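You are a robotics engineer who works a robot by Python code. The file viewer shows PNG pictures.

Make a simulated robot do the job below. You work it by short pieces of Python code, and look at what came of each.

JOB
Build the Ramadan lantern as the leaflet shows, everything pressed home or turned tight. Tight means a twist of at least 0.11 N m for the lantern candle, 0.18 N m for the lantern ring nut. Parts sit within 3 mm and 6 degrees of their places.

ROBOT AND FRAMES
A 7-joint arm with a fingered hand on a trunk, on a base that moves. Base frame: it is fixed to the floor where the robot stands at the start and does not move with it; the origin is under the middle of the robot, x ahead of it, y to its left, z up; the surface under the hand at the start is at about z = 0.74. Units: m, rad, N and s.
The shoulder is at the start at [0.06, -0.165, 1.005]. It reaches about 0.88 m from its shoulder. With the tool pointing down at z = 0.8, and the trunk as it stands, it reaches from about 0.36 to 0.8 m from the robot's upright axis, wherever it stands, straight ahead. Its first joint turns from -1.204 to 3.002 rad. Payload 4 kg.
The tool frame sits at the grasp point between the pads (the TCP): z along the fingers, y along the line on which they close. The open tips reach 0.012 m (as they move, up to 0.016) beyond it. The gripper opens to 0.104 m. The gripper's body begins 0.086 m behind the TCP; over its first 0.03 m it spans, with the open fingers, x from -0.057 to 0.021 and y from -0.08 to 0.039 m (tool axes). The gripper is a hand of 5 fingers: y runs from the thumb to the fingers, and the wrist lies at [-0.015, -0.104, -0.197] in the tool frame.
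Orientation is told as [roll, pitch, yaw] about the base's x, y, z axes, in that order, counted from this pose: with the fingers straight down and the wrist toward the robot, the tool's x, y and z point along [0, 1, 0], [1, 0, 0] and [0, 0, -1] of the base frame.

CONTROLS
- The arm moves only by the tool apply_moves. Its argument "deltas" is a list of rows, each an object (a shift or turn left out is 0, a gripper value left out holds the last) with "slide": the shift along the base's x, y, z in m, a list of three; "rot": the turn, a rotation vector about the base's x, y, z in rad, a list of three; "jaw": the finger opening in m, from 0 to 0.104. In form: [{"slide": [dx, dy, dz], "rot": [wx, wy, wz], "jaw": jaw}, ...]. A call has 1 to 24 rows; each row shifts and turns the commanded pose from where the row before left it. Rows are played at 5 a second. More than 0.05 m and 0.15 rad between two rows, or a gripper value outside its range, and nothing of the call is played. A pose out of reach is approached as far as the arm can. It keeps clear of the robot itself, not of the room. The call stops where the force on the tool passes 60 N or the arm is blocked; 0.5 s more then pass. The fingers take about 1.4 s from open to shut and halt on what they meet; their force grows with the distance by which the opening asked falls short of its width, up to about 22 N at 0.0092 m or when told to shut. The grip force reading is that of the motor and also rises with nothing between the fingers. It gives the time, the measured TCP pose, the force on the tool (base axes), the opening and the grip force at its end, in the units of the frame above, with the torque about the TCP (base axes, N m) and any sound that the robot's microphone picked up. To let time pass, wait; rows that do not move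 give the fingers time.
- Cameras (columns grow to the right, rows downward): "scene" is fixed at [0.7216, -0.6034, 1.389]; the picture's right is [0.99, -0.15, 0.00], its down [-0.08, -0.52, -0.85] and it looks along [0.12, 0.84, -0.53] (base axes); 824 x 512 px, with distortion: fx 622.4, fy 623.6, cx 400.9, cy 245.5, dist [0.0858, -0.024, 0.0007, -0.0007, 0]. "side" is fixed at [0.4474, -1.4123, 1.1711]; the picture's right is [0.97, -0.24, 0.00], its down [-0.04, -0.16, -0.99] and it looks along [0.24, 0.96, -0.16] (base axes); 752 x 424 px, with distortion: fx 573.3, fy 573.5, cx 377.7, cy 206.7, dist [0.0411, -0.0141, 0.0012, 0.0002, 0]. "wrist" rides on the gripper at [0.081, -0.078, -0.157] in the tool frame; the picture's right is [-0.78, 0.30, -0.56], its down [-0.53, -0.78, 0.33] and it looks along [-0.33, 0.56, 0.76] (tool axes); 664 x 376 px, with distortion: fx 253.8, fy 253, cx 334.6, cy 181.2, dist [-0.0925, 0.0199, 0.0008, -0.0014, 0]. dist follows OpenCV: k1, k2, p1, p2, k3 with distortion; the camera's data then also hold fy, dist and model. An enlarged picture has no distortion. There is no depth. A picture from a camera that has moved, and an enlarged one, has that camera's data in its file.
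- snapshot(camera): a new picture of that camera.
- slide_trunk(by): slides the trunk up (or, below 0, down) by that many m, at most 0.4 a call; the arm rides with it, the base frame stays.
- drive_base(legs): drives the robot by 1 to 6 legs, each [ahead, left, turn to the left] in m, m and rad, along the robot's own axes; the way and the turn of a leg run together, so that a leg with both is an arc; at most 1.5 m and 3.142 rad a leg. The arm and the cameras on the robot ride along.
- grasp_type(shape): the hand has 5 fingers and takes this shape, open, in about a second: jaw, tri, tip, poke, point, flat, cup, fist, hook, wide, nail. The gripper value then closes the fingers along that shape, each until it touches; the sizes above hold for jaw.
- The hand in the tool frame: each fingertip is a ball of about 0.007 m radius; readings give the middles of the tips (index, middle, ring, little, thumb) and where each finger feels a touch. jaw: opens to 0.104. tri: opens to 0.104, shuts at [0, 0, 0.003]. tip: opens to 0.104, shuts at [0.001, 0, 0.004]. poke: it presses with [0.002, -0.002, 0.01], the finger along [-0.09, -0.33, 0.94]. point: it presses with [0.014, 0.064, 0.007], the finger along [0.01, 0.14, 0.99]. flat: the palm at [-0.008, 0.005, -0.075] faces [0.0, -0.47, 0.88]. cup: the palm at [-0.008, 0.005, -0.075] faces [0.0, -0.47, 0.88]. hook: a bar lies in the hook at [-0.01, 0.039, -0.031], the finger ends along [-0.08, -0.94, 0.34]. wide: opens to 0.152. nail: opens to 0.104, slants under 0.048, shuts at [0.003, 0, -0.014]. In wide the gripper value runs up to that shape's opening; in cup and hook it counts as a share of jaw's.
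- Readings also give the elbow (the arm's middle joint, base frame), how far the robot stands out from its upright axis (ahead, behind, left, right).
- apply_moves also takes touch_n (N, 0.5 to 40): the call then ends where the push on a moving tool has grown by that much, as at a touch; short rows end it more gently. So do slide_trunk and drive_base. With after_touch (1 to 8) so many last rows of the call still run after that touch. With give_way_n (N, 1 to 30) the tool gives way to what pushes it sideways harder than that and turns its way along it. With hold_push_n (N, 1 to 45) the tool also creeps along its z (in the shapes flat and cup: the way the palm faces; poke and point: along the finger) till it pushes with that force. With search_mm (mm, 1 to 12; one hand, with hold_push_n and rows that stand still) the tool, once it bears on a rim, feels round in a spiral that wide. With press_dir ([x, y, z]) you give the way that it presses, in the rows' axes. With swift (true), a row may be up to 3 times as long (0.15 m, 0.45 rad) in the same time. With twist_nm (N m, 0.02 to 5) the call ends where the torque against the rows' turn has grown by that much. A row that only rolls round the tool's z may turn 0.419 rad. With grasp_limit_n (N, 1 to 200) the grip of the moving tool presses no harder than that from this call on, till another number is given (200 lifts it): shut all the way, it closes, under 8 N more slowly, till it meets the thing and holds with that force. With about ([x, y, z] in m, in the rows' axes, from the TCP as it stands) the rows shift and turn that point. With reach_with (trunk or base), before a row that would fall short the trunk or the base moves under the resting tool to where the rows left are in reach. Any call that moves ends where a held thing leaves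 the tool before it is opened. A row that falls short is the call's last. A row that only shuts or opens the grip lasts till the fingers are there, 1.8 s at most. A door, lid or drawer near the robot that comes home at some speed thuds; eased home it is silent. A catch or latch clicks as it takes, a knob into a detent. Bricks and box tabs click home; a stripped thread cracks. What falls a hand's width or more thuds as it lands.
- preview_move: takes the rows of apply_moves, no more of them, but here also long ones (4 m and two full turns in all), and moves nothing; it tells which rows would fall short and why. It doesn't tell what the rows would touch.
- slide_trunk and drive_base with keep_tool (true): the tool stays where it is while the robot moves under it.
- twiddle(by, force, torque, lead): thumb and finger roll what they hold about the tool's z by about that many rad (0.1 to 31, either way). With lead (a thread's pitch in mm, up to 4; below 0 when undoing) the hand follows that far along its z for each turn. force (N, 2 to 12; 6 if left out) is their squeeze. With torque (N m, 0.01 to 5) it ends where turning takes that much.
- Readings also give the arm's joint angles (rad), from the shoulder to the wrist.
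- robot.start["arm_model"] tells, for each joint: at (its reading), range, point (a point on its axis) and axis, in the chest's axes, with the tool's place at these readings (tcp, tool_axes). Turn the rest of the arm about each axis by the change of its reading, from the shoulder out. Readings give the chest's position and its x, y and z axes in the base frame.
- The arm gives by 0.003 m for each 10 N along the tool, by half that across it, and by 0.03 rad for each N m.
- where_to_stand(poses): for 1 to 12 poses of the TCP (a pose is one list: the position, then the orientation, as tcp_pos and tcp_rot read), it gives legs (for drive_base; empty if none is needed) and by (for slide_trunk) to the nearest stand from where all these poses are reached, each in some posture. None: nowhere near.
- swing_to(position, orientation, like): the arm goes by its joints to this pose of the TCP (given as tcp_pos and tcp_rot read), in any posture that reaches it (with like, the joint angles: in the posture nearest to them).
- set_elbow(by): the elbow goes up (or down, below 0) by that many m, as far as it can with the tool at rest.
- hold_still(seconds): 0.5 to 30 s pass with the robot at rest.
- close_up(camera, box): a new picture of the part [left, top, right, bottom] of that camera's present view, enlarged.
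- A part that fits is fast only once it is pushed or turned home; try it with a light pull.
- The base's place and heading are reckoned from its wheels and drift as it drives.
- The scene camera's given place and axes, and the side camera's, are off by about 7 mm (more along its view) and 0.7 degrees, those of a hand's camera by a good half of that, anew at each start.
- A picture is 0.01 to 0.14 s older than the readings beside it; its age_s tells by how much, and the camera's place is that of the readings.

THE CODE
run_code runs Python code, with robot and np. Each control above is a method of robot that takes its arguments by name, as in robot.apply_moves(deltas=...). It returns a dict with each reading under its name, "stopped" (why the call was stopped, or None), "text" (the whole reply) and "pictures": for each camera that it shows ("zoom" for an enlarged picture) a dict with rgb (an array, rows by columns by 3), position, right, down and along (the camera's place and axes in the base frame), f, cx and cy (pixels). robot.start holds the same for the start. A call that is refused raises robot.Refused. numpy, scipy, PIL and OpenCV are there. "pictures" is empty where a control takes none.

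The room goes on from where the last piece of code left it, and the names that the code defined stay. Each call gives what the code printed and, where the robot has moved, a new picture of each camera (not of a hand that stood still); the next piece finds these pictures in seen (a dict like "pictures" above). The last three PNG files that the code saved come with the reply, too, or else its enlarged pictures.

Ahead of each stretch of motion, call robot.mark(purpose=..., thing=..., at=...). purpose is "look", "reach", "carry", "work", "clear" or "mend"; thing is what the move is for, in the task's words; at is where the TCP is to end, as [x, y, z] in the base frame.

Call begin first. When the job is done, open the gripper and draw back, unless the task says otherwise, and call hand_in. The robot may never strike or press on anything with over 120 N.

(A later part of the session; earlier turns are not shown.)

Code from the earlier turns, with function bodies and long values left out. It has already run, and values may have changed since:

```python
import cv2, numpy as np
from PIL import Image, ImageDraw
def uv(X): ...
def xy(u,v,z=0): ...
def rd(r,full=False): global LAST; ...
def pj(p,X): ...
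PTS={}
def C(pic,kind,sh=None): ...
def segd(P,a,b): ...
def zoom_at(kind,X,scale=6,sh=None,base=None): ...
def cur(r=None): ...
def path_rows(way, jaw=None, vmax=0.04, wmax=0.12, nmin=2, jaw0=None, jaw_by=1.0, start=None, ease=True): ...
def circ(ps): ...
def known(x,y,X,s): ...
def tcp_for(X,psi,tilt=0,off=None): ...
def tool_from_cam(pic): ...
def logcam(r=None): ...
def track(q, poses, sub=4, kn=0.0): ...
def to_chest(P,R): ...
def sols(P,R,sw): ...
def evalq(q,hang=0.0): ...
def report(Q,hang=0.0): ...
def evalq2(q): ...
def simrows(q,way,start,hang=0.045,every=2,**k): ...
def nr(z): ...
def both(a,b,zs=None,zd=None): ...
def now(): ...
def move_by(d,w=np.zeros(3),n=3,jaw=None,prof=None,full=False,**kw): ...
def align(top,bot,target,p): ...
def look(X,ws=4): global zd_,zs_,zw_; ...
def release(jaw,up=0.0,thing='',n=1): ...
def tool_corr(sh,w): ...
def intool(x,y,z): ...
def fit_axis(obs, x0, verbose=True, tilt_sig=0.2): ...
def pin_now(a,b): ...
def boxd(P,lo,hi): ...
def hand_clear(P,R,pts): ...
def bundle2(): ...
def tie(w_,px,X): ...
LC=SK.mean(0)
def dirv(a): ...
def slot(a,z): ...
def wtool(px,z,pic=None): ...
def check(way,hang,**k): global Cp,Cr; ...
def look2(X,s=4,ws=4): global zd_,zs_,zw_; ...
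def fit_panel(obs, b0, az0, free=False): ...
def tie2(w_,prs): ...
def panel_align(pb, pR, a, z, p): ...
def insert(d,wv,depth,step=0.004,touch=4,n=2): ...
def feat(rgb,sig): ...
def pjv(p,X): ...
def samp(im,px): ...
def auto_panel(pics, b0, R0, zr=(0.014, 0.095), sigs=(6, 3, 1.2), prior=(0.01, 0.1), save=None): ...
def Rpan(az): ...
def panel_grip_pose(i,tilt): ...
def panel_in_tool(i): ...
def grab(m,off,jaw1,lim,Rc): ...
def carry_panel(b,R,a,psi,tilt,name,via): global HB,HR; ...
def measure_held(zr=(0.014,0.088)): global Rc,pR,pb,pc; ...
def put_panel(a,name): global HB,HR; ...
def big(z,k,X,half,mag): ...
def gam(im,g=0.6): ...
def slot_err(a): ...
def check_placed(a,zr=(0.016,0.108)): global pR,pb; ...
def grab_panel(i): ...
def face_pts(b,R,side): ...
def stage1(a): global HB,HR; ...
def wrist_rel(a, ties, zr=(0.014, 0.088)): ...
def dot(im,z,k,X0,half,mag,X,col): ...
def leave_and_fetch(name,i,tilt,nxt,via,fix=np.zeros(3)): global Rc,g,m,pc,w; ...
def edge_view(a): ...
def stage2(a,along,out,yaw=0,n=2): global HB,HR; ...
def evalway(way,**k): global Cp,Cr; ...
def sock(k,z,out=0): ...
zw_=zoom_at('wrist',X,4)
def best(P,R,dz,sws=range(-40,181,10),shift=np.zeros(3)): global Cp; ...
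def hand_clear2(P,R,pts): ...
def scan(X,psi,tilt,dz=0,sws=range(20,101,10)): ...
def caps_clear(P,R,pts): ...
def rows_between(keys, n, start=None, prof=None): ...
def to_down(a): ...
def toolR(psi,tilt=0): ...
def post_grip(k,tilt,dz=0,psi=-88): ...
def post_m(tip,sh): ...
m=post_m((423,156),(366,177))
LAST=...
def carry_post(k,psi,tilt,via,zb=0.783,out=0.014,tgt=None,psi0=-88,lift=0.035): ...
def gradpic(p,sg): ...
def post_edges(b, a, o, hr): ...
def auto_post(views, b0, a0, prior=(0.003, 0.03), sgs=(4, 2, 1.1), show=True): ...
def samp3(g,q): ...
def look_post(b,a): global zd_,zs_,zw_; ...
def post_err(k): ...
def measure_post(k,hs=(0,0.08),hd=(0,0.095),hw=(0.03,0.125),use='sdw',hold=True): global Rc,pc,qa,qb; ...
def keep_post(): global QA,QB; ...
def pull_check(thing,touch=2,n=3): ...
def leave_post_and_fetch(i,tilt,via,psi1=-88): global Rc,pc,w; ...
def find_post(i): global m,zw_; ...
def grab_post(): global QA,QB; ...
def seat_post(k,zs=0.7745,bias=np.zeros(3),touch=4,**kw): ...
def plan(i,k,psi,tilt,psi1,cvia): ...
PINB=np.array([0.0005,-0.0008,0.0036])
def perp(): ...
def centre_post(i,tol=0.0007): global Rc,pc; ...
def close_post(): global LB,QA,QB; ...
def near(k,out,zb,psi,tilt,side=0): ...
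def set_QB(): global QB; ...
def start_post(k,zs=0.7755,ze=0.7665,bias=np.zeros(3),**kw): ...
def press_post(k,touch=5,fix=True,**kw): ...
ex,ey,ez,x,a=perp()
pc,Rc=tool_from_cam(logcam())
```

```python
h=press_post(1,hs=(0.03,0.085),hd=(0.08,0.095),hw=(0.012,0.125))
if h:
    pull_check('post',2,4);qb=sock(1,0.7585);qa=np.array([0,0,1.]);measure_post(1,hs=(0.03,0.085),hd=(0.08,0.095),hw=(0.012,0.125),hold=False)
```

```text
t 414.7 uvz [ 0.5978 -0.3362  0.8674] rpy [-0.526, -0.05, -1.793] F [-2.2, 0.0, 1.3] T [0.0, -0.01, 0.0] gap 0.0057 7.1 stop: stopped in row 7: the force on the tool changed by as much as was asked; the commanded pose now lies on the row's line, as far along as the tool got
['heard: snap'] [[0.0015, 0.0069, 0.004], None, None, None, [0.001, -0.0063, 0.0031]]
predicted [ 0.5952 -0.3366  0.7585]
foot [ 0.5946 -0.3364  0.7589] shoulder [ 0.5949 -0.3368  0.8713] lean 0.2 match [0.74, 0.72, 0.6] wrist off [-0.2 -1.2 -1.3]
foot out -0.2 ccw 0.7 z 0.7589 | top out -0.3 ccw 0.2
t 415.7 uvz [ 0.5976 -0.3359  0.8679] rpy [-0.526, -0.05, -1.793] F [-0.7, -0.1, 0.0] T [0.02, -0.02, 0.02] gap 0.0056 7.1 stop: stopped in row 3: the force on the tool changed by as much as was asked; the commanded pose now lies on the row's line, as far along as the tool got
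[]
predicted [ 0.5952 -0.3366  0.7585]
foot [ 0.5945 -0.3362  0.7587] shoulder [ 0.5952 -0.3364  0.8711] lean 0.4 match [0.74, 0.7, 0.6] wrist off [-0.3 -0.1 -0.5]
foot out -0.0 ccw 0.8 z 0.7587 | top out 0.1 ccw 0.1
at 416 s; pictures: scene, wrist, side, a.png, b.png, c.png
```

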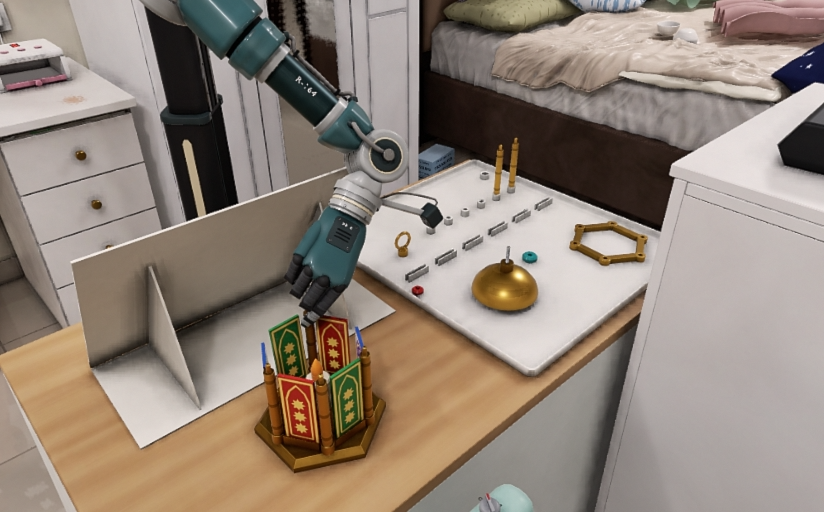

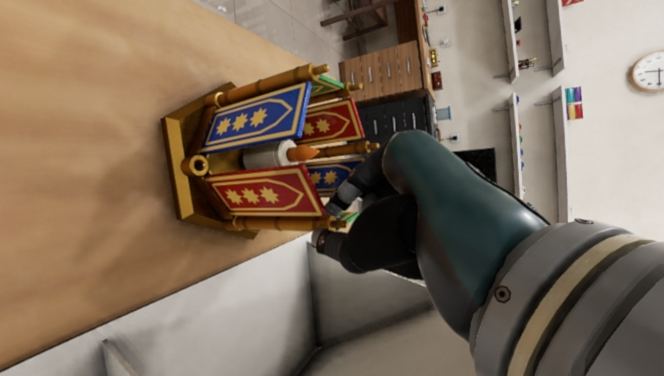

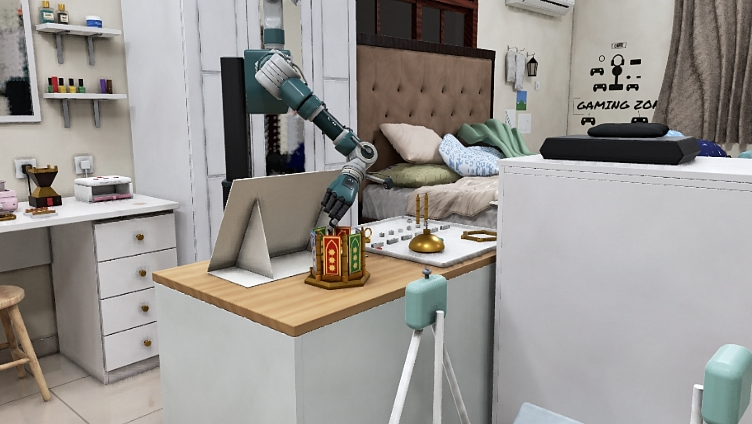

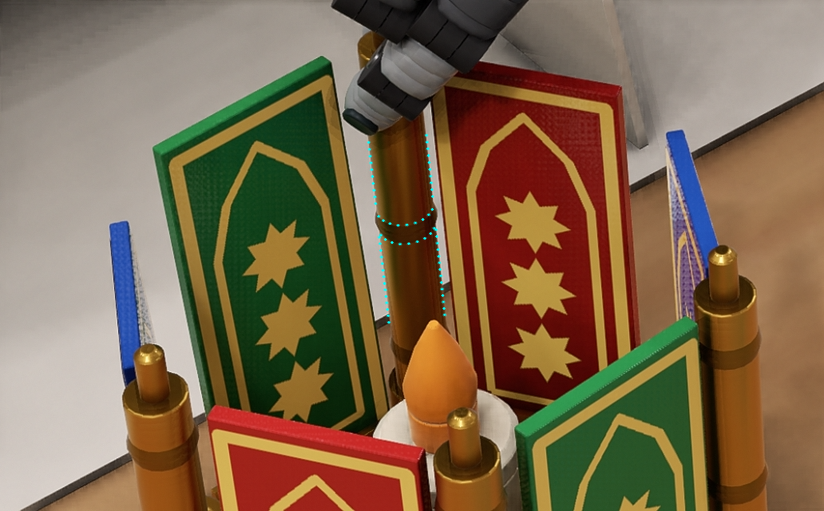

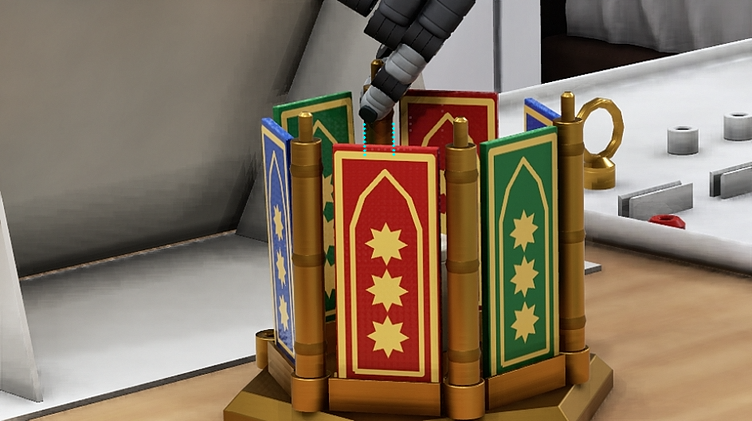

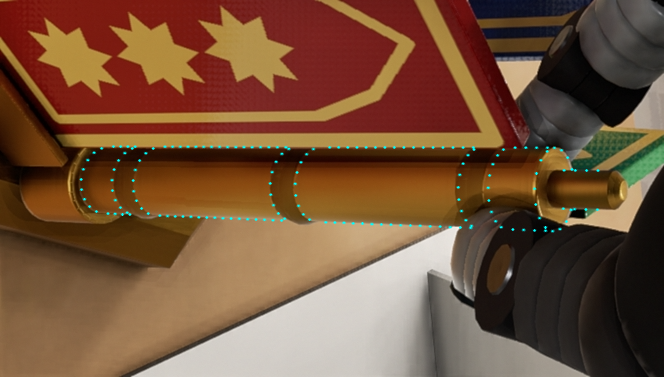

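```python
ROLL=-3.0
via=[(xy(0.72,-0.36,0.945),-138,22),(xy(0.92,-0.33,0.945),-120,10),(xy(1.15,-0.215,0.925),-102,0)]
leave_post_and_fetch(5,0,via,psi1=-100)
for a in(30,90,150): print(a);check_placed(a)
z4=zoom_at('scene',np.r_[LC[:2],0.82],4);Image.fromarray(z4['rgb']).save('b.png')
def centre_post(i,tol=0.0008):
    global pc,Rc
    robot.mark(purpose='reach',thing='post',at=(pc+Rc@(m-PINB)).tolist())
    for it in range(4):
        ex,ey,ez,x,a=perp();print('off mm: side %.1f across %.1f down %.1f'%(ex*1e3,ey*1e3,ez*1e3))
        if abs(ex)<tol+0.0001*it and abs(ey)<0.002 and -0.0022<ez<0.0018: return True
        if it==3: return False
        d=x*ex*0.85+np.array([0,ey*0.8,0])*(abs(ey)>0.001)+a*ez*(abs(ez)>0.0015)
        rd(robot.apply_moves(deltas=[{'slide':(Rc@d).tolist(),'jaw':0.022}]));pc,Rc=tool_from_cam(logcam());find_post(i)
if centre_post(5): close_post();set_QB()
```

```text
t 417.2 uvz [ 0.5976 -0.3363  0.8671] rpy [-0.526, -0.05, -1.793] F [-0.3, 0.2, -0.3] T [-0.01, -0.02, 0.0] gap 0.0239 0.0 stop: None
rows 19 min clear 0.033 at row 0 min margin 0.19 err 0.0000 max dq 0.11 end sw 107 [ 0.93  0.42 -1.44  1.47  0.38 -1.71  2.06]
t 421.5 uvz [ 1.2089 -0.1706  0.8572] rpy [-0.003, -0.053, -1.149] F [-0.4, 0.0, -0.4] T [0.0, 0.0, 0.02] gap 0.027 0.1 stop: None
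   psi -100.0 sw 108 q [ 0.913  0.435 -1.417  1.491  0.365 -1.721  2.046] elbow [ 0.9074 -0.1255  1.1169] chest z 1.3076 leaflet el 0.137
   miss mm [ 0.8 -2.1 -0.3]
foot [ 1.2081 -0.1684  0.7475] shoulder [ 1.2083 -0.1683  0.8599] lean 0.1 match [0.71] wrist off [-0. -0. -0.]
m [ 0.     -0.004   0.0046] by pose [ 0.0003 -0.004   0.004 ]
30
bottom [ 0.6115 -0.364   0.7574] top [ 0.6115 -0.3645  0.8694] az -59.8 match [0.96, 0.25] wrist off [0. 0. 0.]
bottom along -1.1 out -0.0 z 0.7574 yaw -0.1 | top along -0.6 out -0.3
90
bottom [ 0.5613 -0.3366  0.7577] top [ 0.5608 -0.3298  0.8695] az -1.1 match [0.88, 0.13] wrist off [0. 0. 0.]
bottom along -1.1 out -0.0 z 0.7577 yaw -1.4 | top along -1.4 out 6.8
150
bottom [ 0.5121 -0.3662  0.7575] top [ 0.5089 -0.3638  0.8694] az 60.2 match [0.88] wrist off [0. 0. 0.]
bottom along -1.1 out 0.3 z 0.7575 yaw -0.1 | top along -0.6 out 4.2
off mm: side -0.5 across -3.2 down 1.2
t 422.2 uvz [ 1.2076 -0.1676  0.8568] rpy [-0.003, -0.053, -1.147] F [0.4, -1.3, -1.0] T [0.02, -0.01, 0.01] gap 0.023 0.1 stop: None
foot [ 1.2082 -0.1682  0.7473] shoulder [ 1.2085 -0.1682  0.8597] lean 0.2 match [0.71] wrist off [-0. -0. -0.]
m [0.0007 0.0005 0.0059] by pose [0.0009 0.0007 0.0051]
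off mm: side 0.2 across 1.3 down 2.2
t 422.7 uvz [ 1.2064 -0.1672  0.8552] rpy [-0.001, -0.054, -1.149] F [0.0, 0.9, 0.0] T [0.0, -0.02, 0.02] gap 0.0246 0.0 stop: None
foot [ 1.2075 -0.1698  0.7479] shoulder [ 1.2079 -0.1695  0.8603] lean 0.3 match [0.74] wrist off [-0. -0. -0.]
m [ 0.0012 -0.0003  0.0039] by pose [ 0.0018 -0.0015  0.0037]
off mm: side 0.7 across 0.5 down 0.3
t 424.2 uvz [ 1.2062 -0.1674  0.8551] rpy [-0.001, -0.054, -1.149] F [-0.4, 0.8, 0.2] T [0.03, 0.0, -0.01] gap 0.0103 6.9 stop: None
[0.0007, 0.0106, 0.0043] [0.0, -0.0124, 0.0036] [[0.0008, 0.0075, 0.0031], None, None, None, [0.0017, -0.006, 0.0035]]
LB 0.1057156858068304
at 424 s; pictures: scene, wrist, side, b.png, a.png
```

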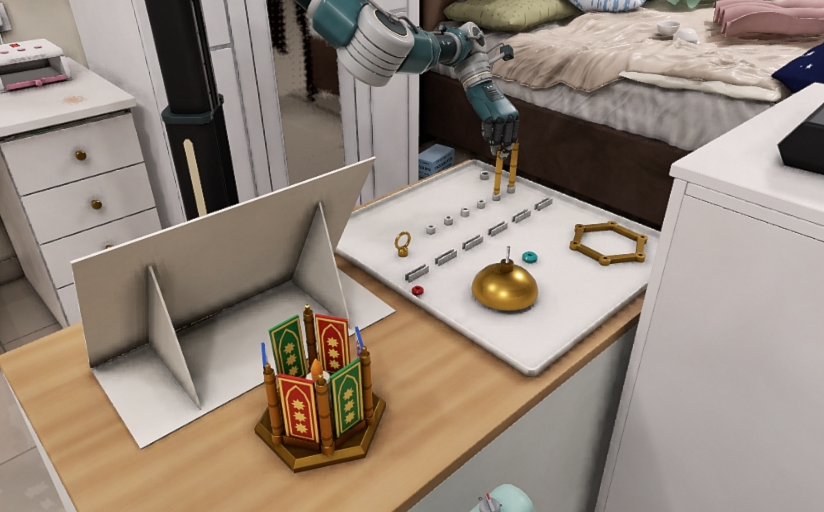

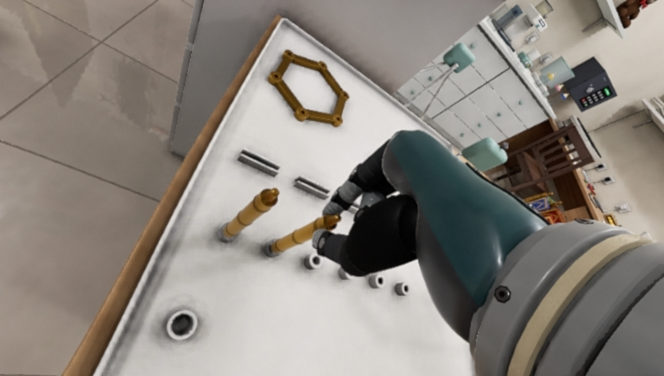

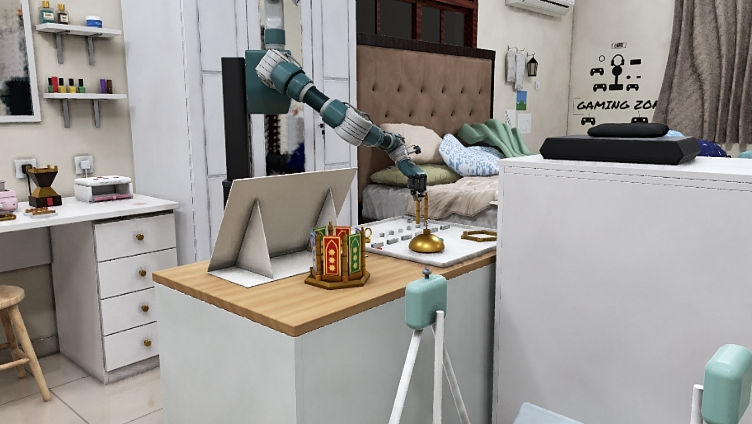

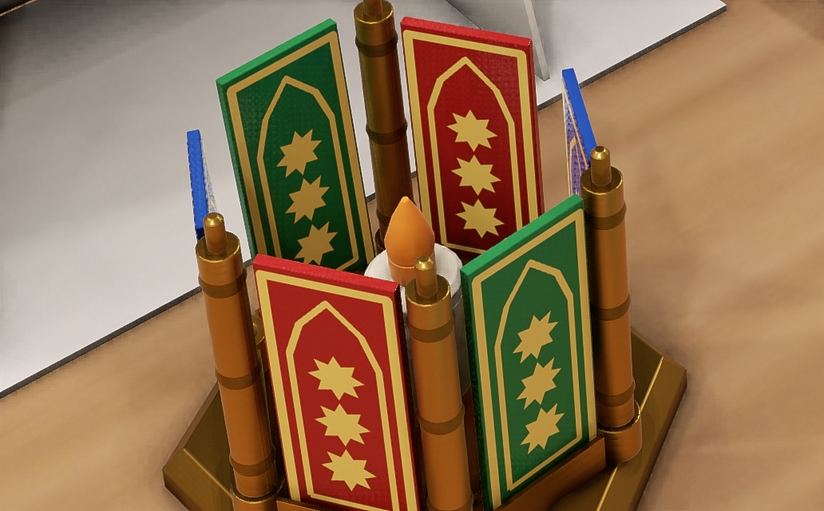

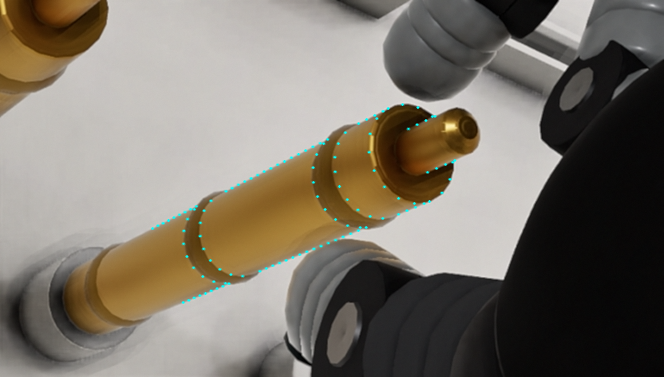

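```python
def lantern_pts(filled):
    P=[]
    for a in range(30,360,60):
        lean={90:0.0068,150:0.0043}.get(a,0)
        for s in np.linspace(-0.0222,0.0222,9):
            for z in np.linspace(0.77,0.8695,21):
                for t in(-0.002,0.002): P.append(slot(a,z)+dirv(a-90)*s+dirv(a)*(t+lean*(z-0.7575)/0.112))
    for k in filled:
        for z in np.linspace(0.77,0.882,20):
            for b in range(0,360,45): P.append(sock(k,z)+dirv(b)*(0.0065 if z<0.871 else 0.003))
    return np.array(P)
def post_path_clear(way,filled,**k):
    rows,poses=path_rows(way,**k);F=np.array([p+R@QB for p,R in poses]);F=np.vstack([F[:1],F,F[-1:],F[-1:]]);F=np.array([np.interp(np.arange(0,len(F)-1,0.1),np.arange(len(F)),F[:,i]) for i in range(3)]).T
    F=cv2.blur(F,(1,13),borderType=cv2.BORDER_REPLICATE);LP=lantern_pts(filled)
    c=[segd(LP,f,f+[0,0,0.112])-0.0065 for f in F];i=np.argmin(c);print('post clearance %.4f at'%c[i],uv(F[i]));return c[i]
cv=lambda t:[(xy(1.08,-0.25,0.93),-112),(xy(0.88,-0.345,0.975),-150),(xy(0.70,-0.365,1.01),-190),(xy(0.575,-0.342,1.015),-220),(near(2,0.012,0.893,-230,0),-229),(near(2,0.012,0.84,-230,0),-230)]
tg=near(2,0.008,0.784,-230,0);p,R=cur()
way=[(p+[0,0,0.035],-100,0)]+[(x,ps,0) for x,ps in cv(tg)]+[(tg,-230,0)]
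c,Q=check(way,0.12,vmax=0.036,wmax=0.12);post_path_clear(way,[1,3,4,5],vmax=0.036,wmax=0.12);print(Q[-8:].round(2))
```

```text
rows 28 min clear 0.019 at row 24 min margin 0.10 err 0.0000 max dq 0.09 end sw 57 [ 0.59  1.41 -1.26  0.8   1.57 -1.6   2.61]
post clearance 0.0082 at [ 0.5254 -0.3298  0.784 ]
[[ 0.76  1.55 -1.06  1.29  1.29 -1.88  2.6 ]
 [ 0.74  1.59 -1.08  1.23  1.36 -1.86  2.63]
 [ 0.71  1.62 -1.12  1.15  1.44 -1.83  2.64]
 [ 0.67  1.64 -1.17  1.08  1.53 -1.78  2.64]
 [ 0.64  1.58 -1.21  1.01  1.56 -1.71  2.65]
 [ 0.61  1.51 -1.24  0.93  1.57 -1.65  2.64]
 [ 0.59  1.44 -1.25  0.85  1.57 -1.61  2.62]
 [ 0.59  1.41 -1.26  0.8   1.57 -1.6   2.61]]
at 424 s; pictures: none, as the robot has not moved
```

```python
cv=lambda t:[(xy(1.08,-0.25,0.93),-112),(xy(0.88,-0.345,0.975),-150),(xy(0.70,-0.365,1.01),-190),(xy(0.575,-0.342,1.015),-220),(near(2,0.010,0.893,-231,0),-230),(near(2,0.009,0.84,-231,0),-231)]
tg=near(2,0.007,0.784,-231,0)
way=[(p+[0,0,0.035],-100,0)]+[(x,ps,0) for x,ps in cv(tg)]+[(tg,-231,0)]
assert post_path_clear(way,[1,3,4,5],vmax=0.036,wmax=0.12)>0.006
carry_post(2,-231,0,cv,tgt=tg,psi0=-100)
measure_post(2,hs=(0.0,0.125),hd=(0.08,0.125),hw=(0.0,0.125))
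```

```text
post clearance 0.0077 at [ 0.5259 -0.3306  0.784 ]
rows 28 min clear 0.022 at row 24 min margin 0.10 err 0.0000 max dq 0.09 end sw 57 [ 0.59  1.4  -1.25  0.78  1.57 -1.61  2.61]
t 431.4 uvz [ 0.5326 -0.3286  0.8966] rpy [-0.001, -0.052, 2.849] F [0.4, -0.1, 0.2] T [-0.04, -0.02, 0.01] gap 0.0103 7.1 stop: None
   psi 129.0 sw 58 q [ 0.506  1.424 -1.147  0.859  1.555 -1.618  2.662] elbow [ 0.6121 -0.1293  1.2541] chest z 1.3099 leaflet hand 0.08
   miss mm [5.  1.6 3.6]
[[0.0027, 0.0076, 0.0027], None, None, None, [0.0023, -0.0061, 0.0032]]
predicted [ 0.5296 -0.3292  0.786 ]
foot [ 0.5291 -0.3301  0.7856] shoulder [ 0.5292 -0.3303  0.898 ] lean 0.1 match [0.63, 0.7, 0.66] wrist off [-0.4  0.5 -0.2]
foot out 5.8 ccw -3.0 z 0.7856 | top out 5.6 ccw -3.0
at 431 s; pictures: scene, wrist, side, a.png, b.png, c.png
```

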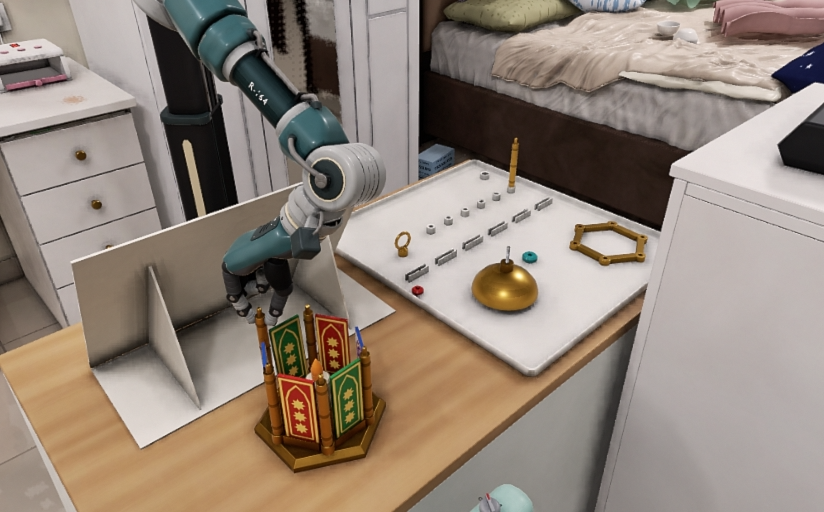

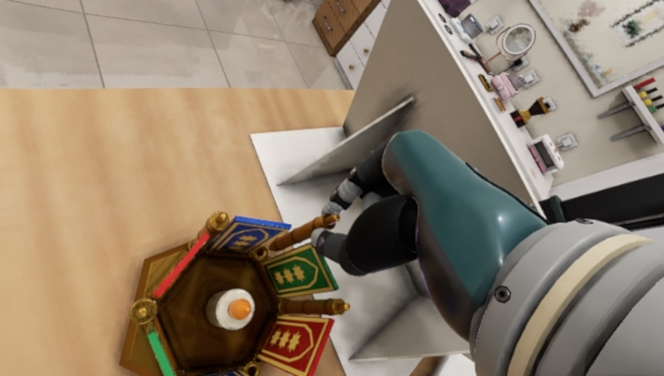

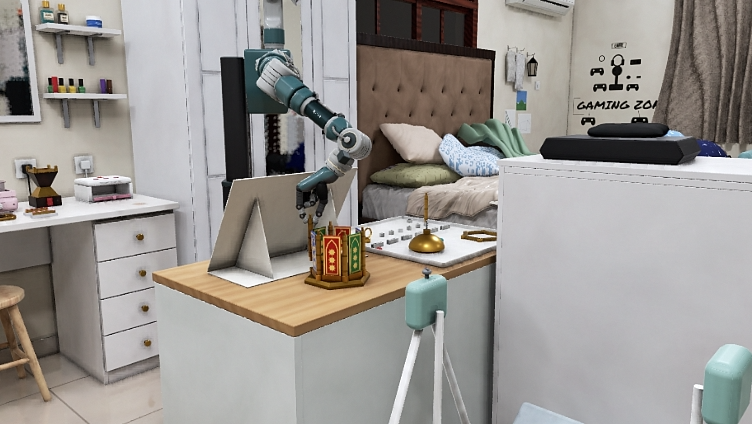

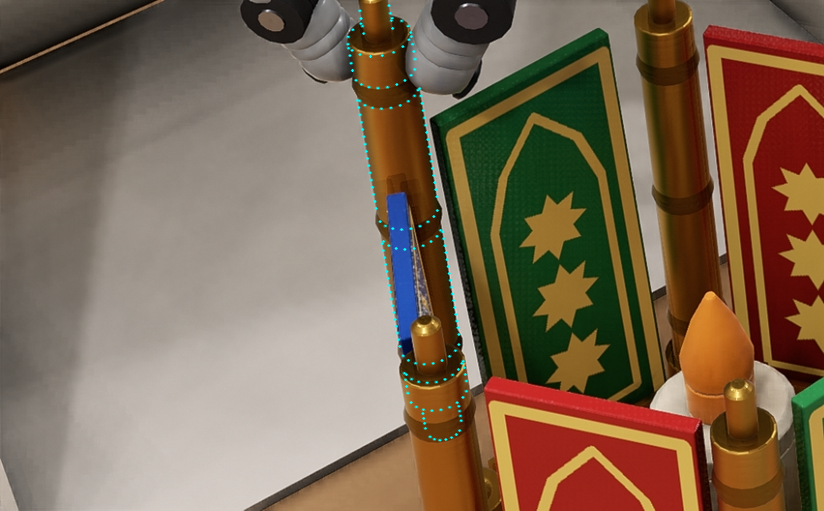

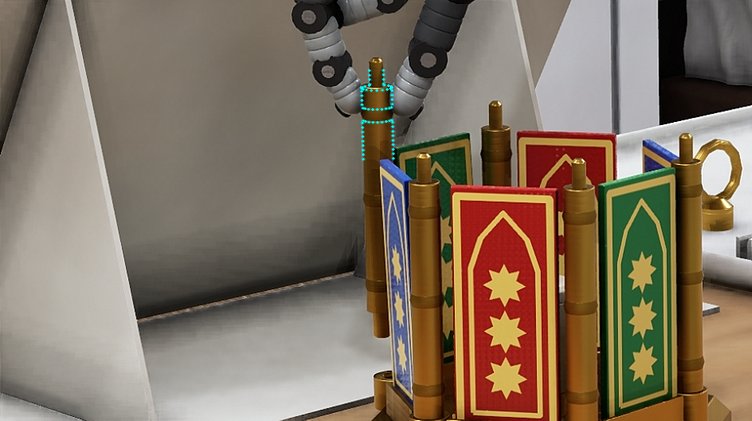

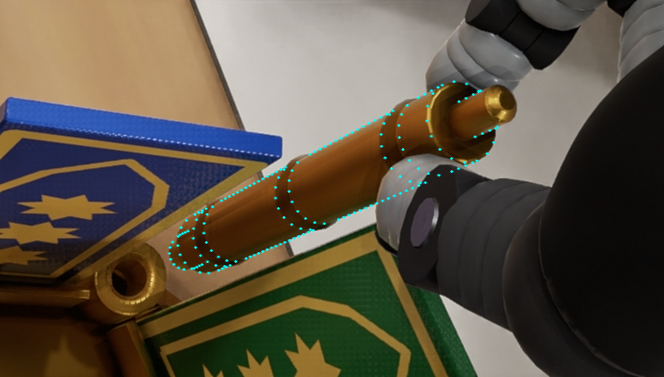

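```python
start_post(2,hs=(0.06,0.125),hd=(0.012,0.125),hw=(0.012,0.125))
```

```text
[ 0.0003 -0.0063 -0.0101] [-0.061  -0.0961  0.    ]
t 433.4 uvz [ 0.5301 -0.3367  0.8784] rpy [-0.001, -0.052, 2.849] F [-1.0, 0.0, 1.4] T [0.01, 0.0, -0.01] gap 0.0104 6.7 stop: stopped in row 6: the force on the tool changed by as much as was asked; the commanded pose now lies on the row's line, as far along as the tool got
[] [[0.0028, 0.0063, 0.0033], None, None, None, [0.0017, -0.006, 0.0034]]
predicted [ 0.5259 -0.3367  0.7697]
foot [ 0.5261 -0.3364  0.7699] shoulder [ 0.5261 -0.3378  0.8823] lean 0.7 match [0.63, 0.59, 0.57] wrist off [-0.5  1.  -0.1]
foot out 1.9 ccw 2.7 z 0.7699 | top out 0.7 ccw 3.4
at 433 s; pictures: scene, wrist, side, a.png, b.png, c.png
```

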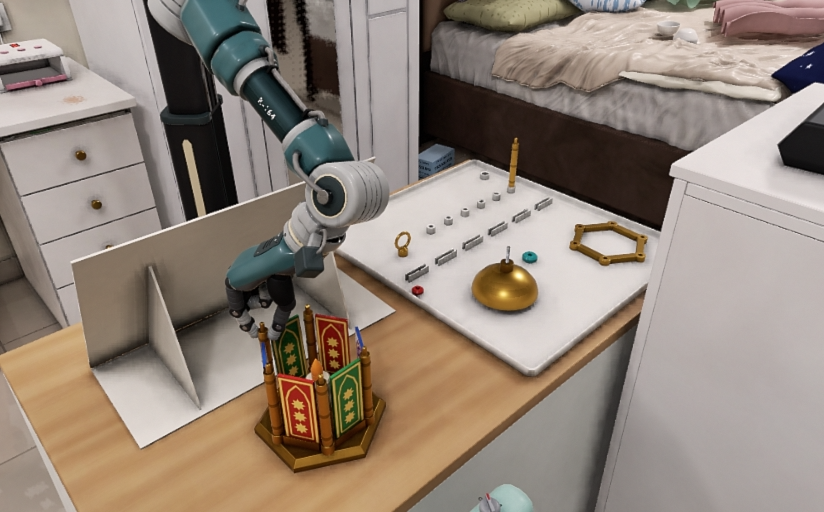

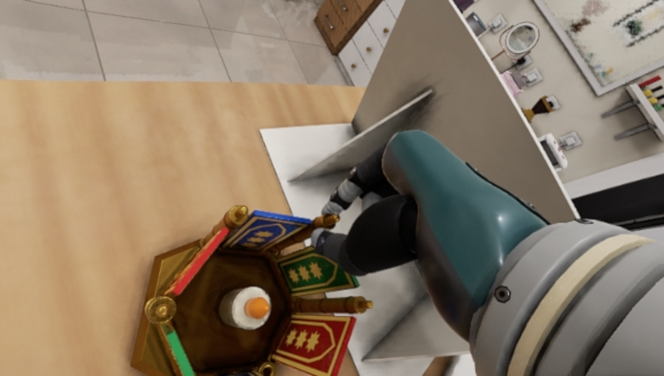

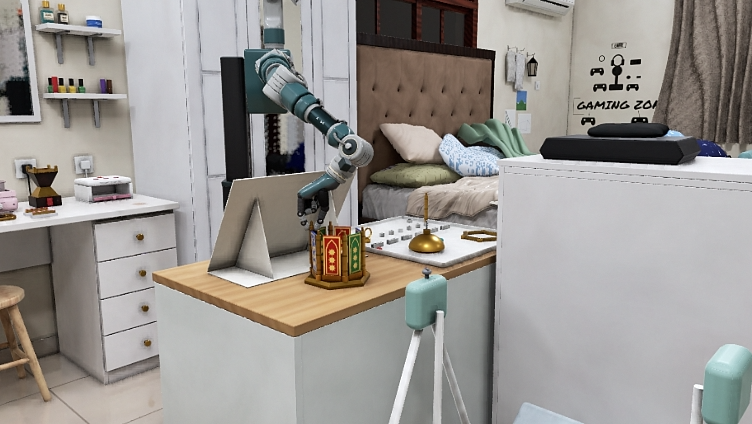

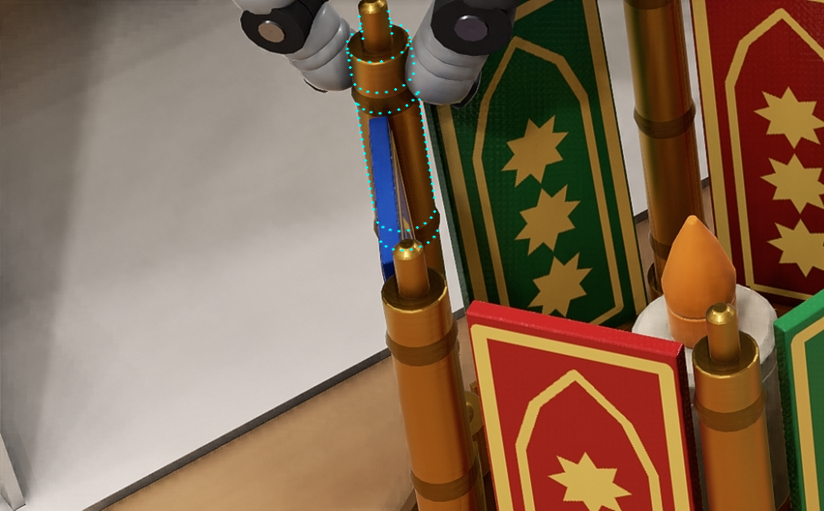

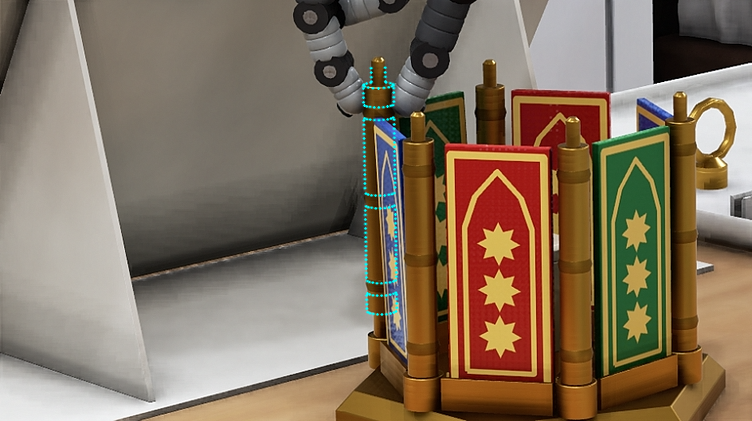

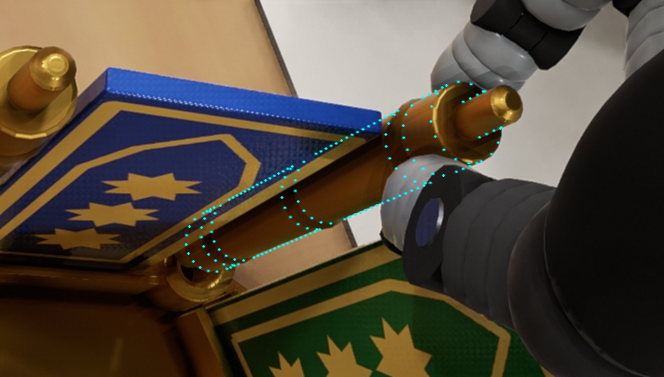

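```python
def retry_post(k,gain=0.85,**kw):
    keep_post();e=(sock(k,qb[2])-qb)*gain
    rows=[{'slide':(e*0.3+[0,0,0.002]).tolist()},{'slide':(e*0.7).tolist()},{}]+[{'slide':[0,0,-0.0025]}]*3
    r=rd(robot.apply_moves(deltas=rows,touch_n=2.5));print([l for l in r['text'].split('\n') if 'heard' in l],r.get('touch'));logcam()
    measure_post(k,**kw)
retry_post(2,hs=(0.06,0.125),hd=(0.012,0.125),hw=(0.012,0.125))
```

```text
t 434.9 uvz [ 0.5326 -0.3357  0.8737] rpy [-0.001, -0.051, 2.849] F [0.0, 0.2, -0.1] T [0.03, 0.01, -0.03] gap 0.0103 6.9 stop: None
[] [[0.0013, 0.0057, 0.0025], None, None, None, [0.0022, -0.0063, 0.003]]
predicted [ 0.5294 -0.3367  0.7646]
foot [ 0.529  -0.3362  0.7655] shoulder [ 0.5285 -0.3378  0.8779] lean 0.9 match [0.58, 0.62, 0.58] wrist off [ 0.3  0.2 -0.2]
foot out 0.6 ccw 0.1 z 0.7655 | top out -0.5 ccw 1.4
at 435 s; pictures: scene, wrist, side, a.png, b.png, c.png
```

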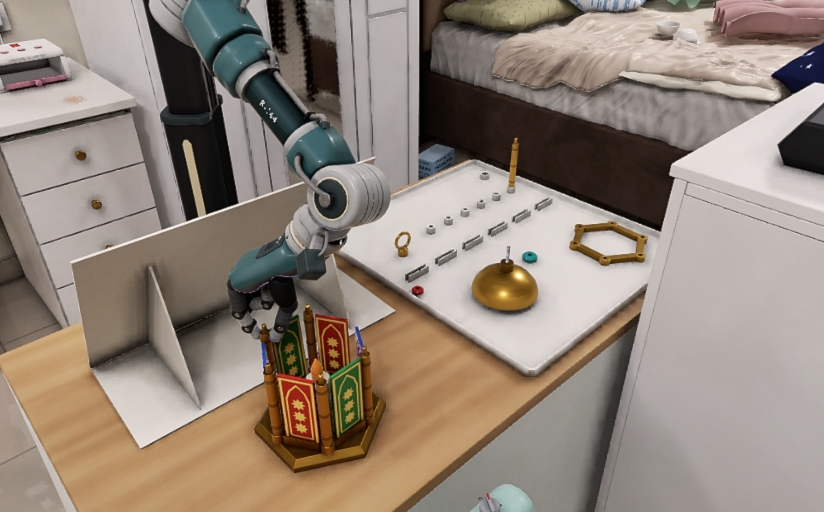

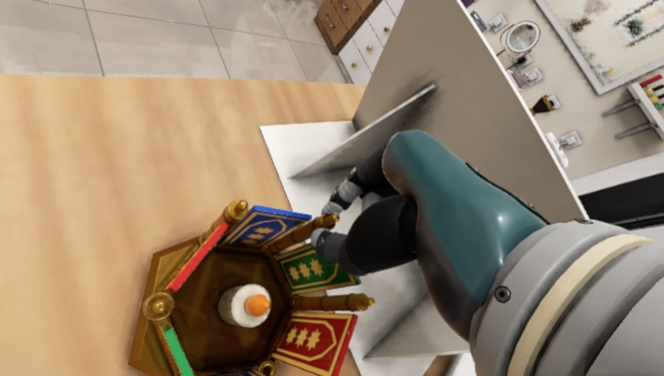

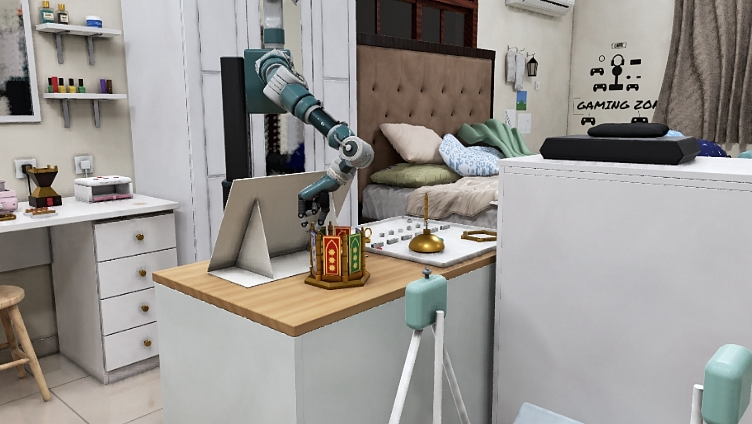

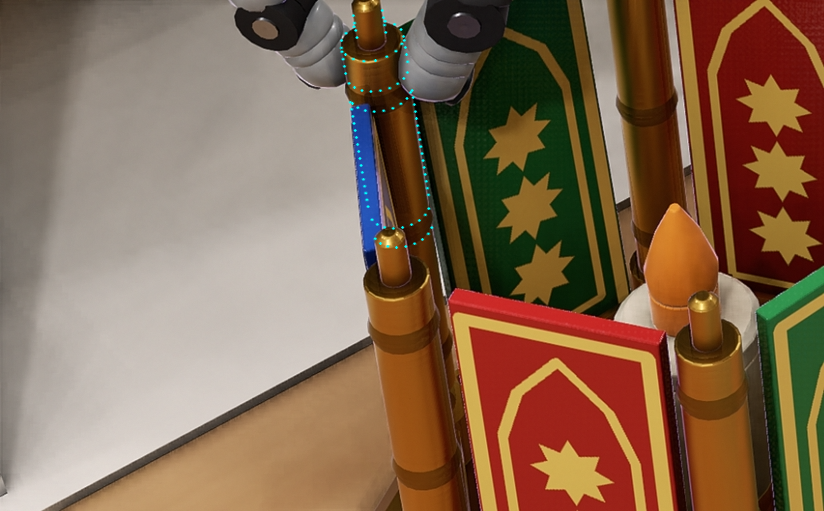

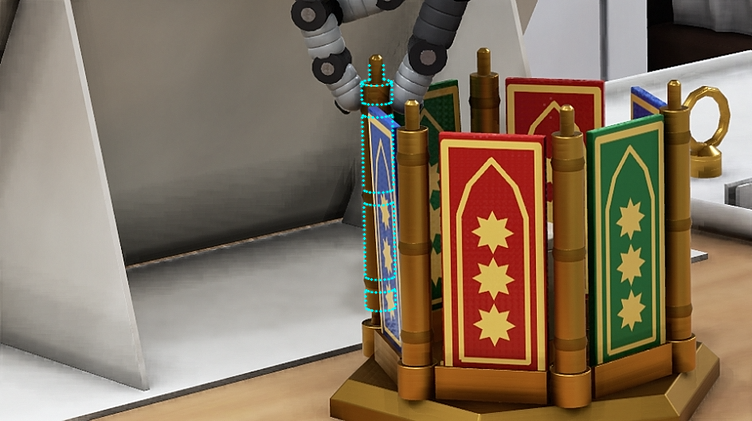

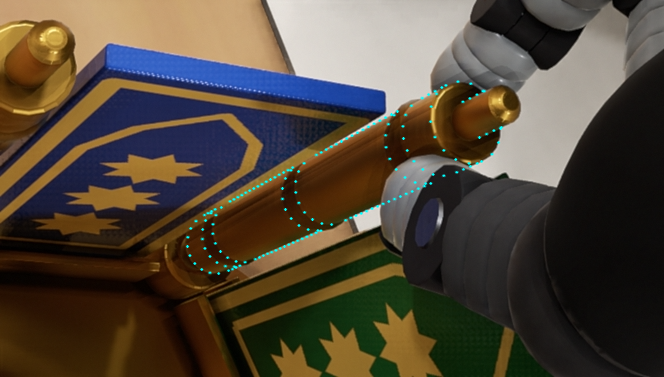

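```python
kw=dict(hs=(0.06,0.125),hd=(0.012,0.125),hw=(0.012,0.125))
h=press_post(2,**kw)
if h:
    pull_check('post',2,4);qb=sock(2,0.7585);qa=np.array([0,0,1.]);measure_post(2,hold=False,**kw)
```

```text
t 436.8 uvz [ 0.5334 -0.3358  0.8654] rpy [-0.001, -0.053, 2.85] F [-0.5, 1.3, -1.4] T [0.0, 0.03, 0.04] gap 0.01 7.1 stop: stopped in row 7: the force on the tool changed by as much as was asked; the commanded pose now lies on the row's line, as far along as the tool got
['heard: snap'] [[0.0024, 0.0065, 0.0033], None, None, None, [0.0019, -0.0053, 0.0037]]
predicted [ 0.5294 -0.3367  0.7585]
foot [ 0.5296 -0.3358  0.7579] shoulder [ 0.5293 -0.3364  0.8702] lean 0.3 match [0.51, 0.63, 0.6] wrist off [ 0.8  0.2 -0.3]
foot out 0.7 ccw -0.5 z 0.7579 | top out 0.3 ccw -0.0
t 437.9 uvz [ 0.5339 -0.336   0.8656] rpy [-0.001, -0.053, 2.85] F [-1.3, 0.0, -0.9] T [0.02, 0.02, 0.05] gap 0.0099 6.6 stop: stopped in row 3: the force on the tool changed by as much as was asked; the commanded pose now lies on the row's line, as far along as the tool got
[]
predicted [ 0.5294 -0.3367  0.7585]
foot [ 0.5292 -0.336   0.7581] shoulder [ 0.5292 -0.3367  0.8705] lean 0.3 match [0.51, 0.63, 0.61] wrist off [ 1.  0. -0.]
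foot out 0.7 ccw -0.1 z 0.7581 | top out 0.1 ccw 0.2
at 438 s; pictures: scene, wrist, side, a.png, b.png, c.png
```

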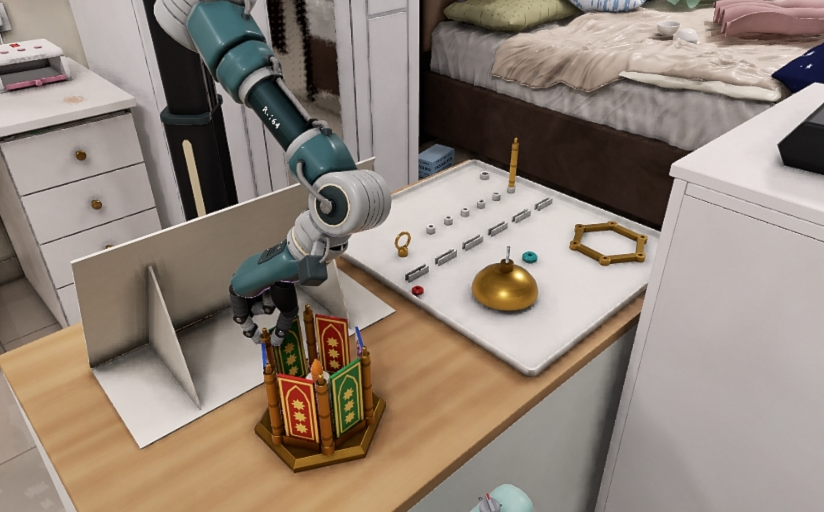

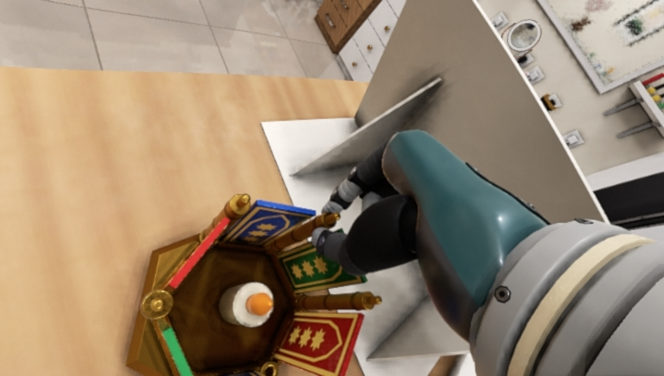

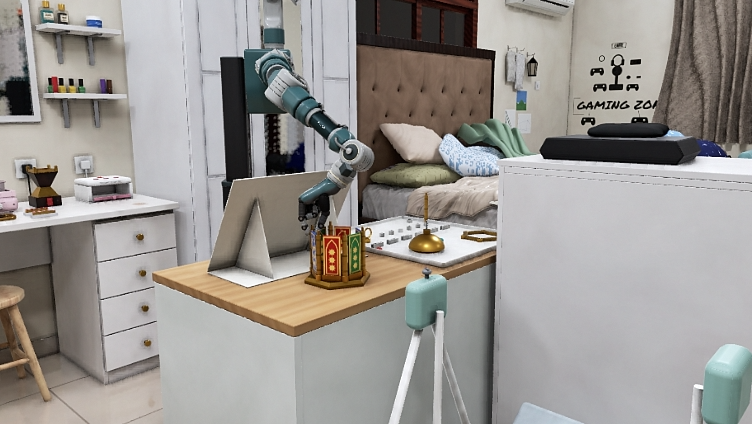

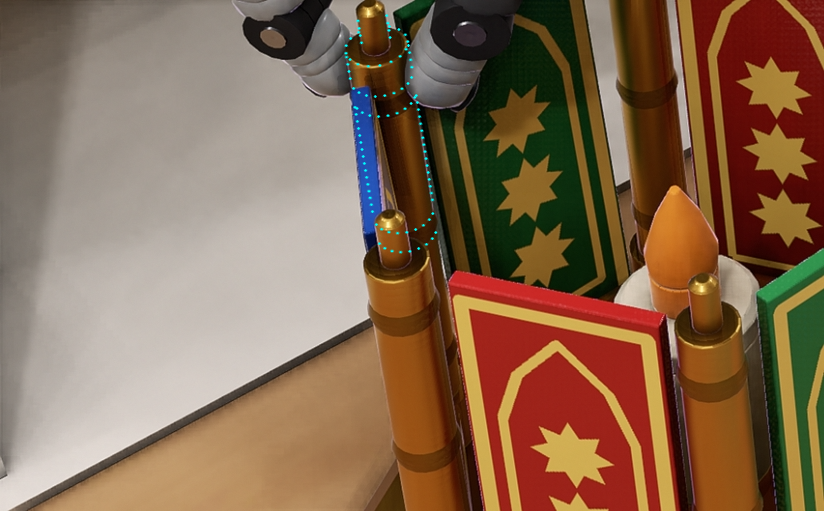

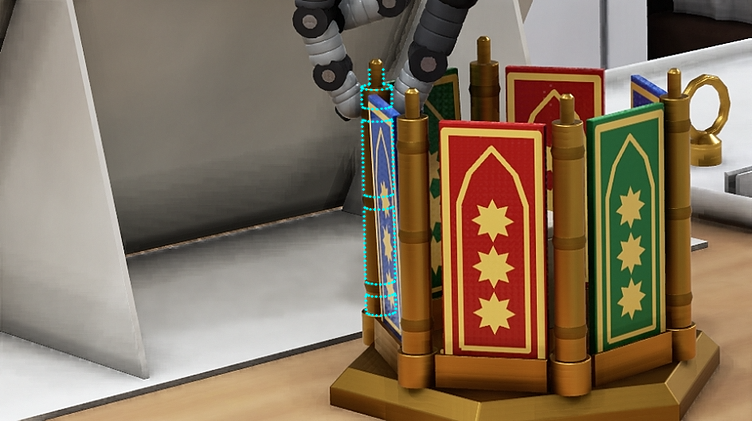

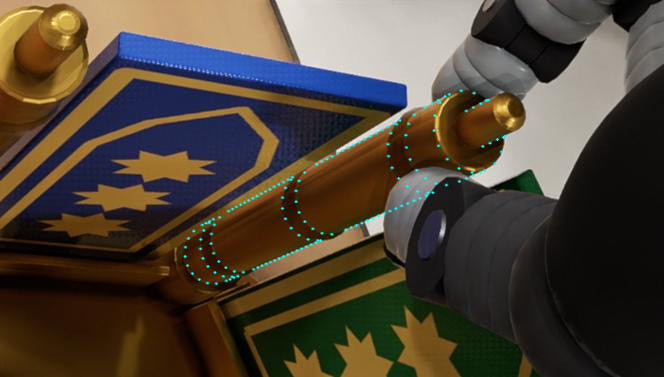

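```python
import inspect
print(LAST['text'])
from PIL import Image
a=robot.snapshot(camera='scene');Image.fromarray(a['pictures']['scene']['rgb']).save('s.png')
z=zoom_at('scene',np.r_[LC[:2],0.82],3);Image.fromarray(z['rgb']).save('z.png')
z=zoom_at('side',np.r_[LC[:2],0.82],4);Image.fromarray(z['rgb']).save('z2.png')
```

```text
time: 437.9
tcp_pos: [0.6304, 0.0222, 0.8656]
tcp_rot: [-0.001, -0.053, 2.85]
contact_force: [-1.3, 0.0, -0.9]
torque: [0.02, 0.02, 0.05]
finger_gap: 0.0099
finger_force: 6.6
shape: tip
fingertips: [[0.0023, 0.0119, 0.0043], [-0.0093, -0.0024, -0.059], [-0.0248, -0.0057, -0.0653], [-0.037, -0.0051, -0.0707], [0.0009, -0.0106, 0.0028]]
touch: [[0.002, 0.0069, 0.0037], -, -, -, [0.003, -0.0058, 0.0032]]
joint angles: [0.564, 1.318, -1.216, 0.698, 1.541, -1.587, 2.606]
elbow: [0.6005, 0.2442, 1.2252]
joints allow a turn about the tool's z of: [0.175, -2.269]
trunk travel left (down, up): [-0.805, 0.105]
robot x, y, heading: [0.5623, 0.7448, -0.174]
stands out: [0.368, 0.24, 0.24, 0.754]
chest position: [0.5642, 0.7396, 1.3102]
chest axes: [[0.9851, -0.1722, -0.0008], [0.1722, 0.9851, 0.005], [0.0, -0.0051, 1.0]]
stopped in row 3: the force on the tool changed by as much as was asked; the commanded pose now lies on the row's line, as far along as the tool got
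at 438 s; pictures: s.png, z.png, z2.png
```

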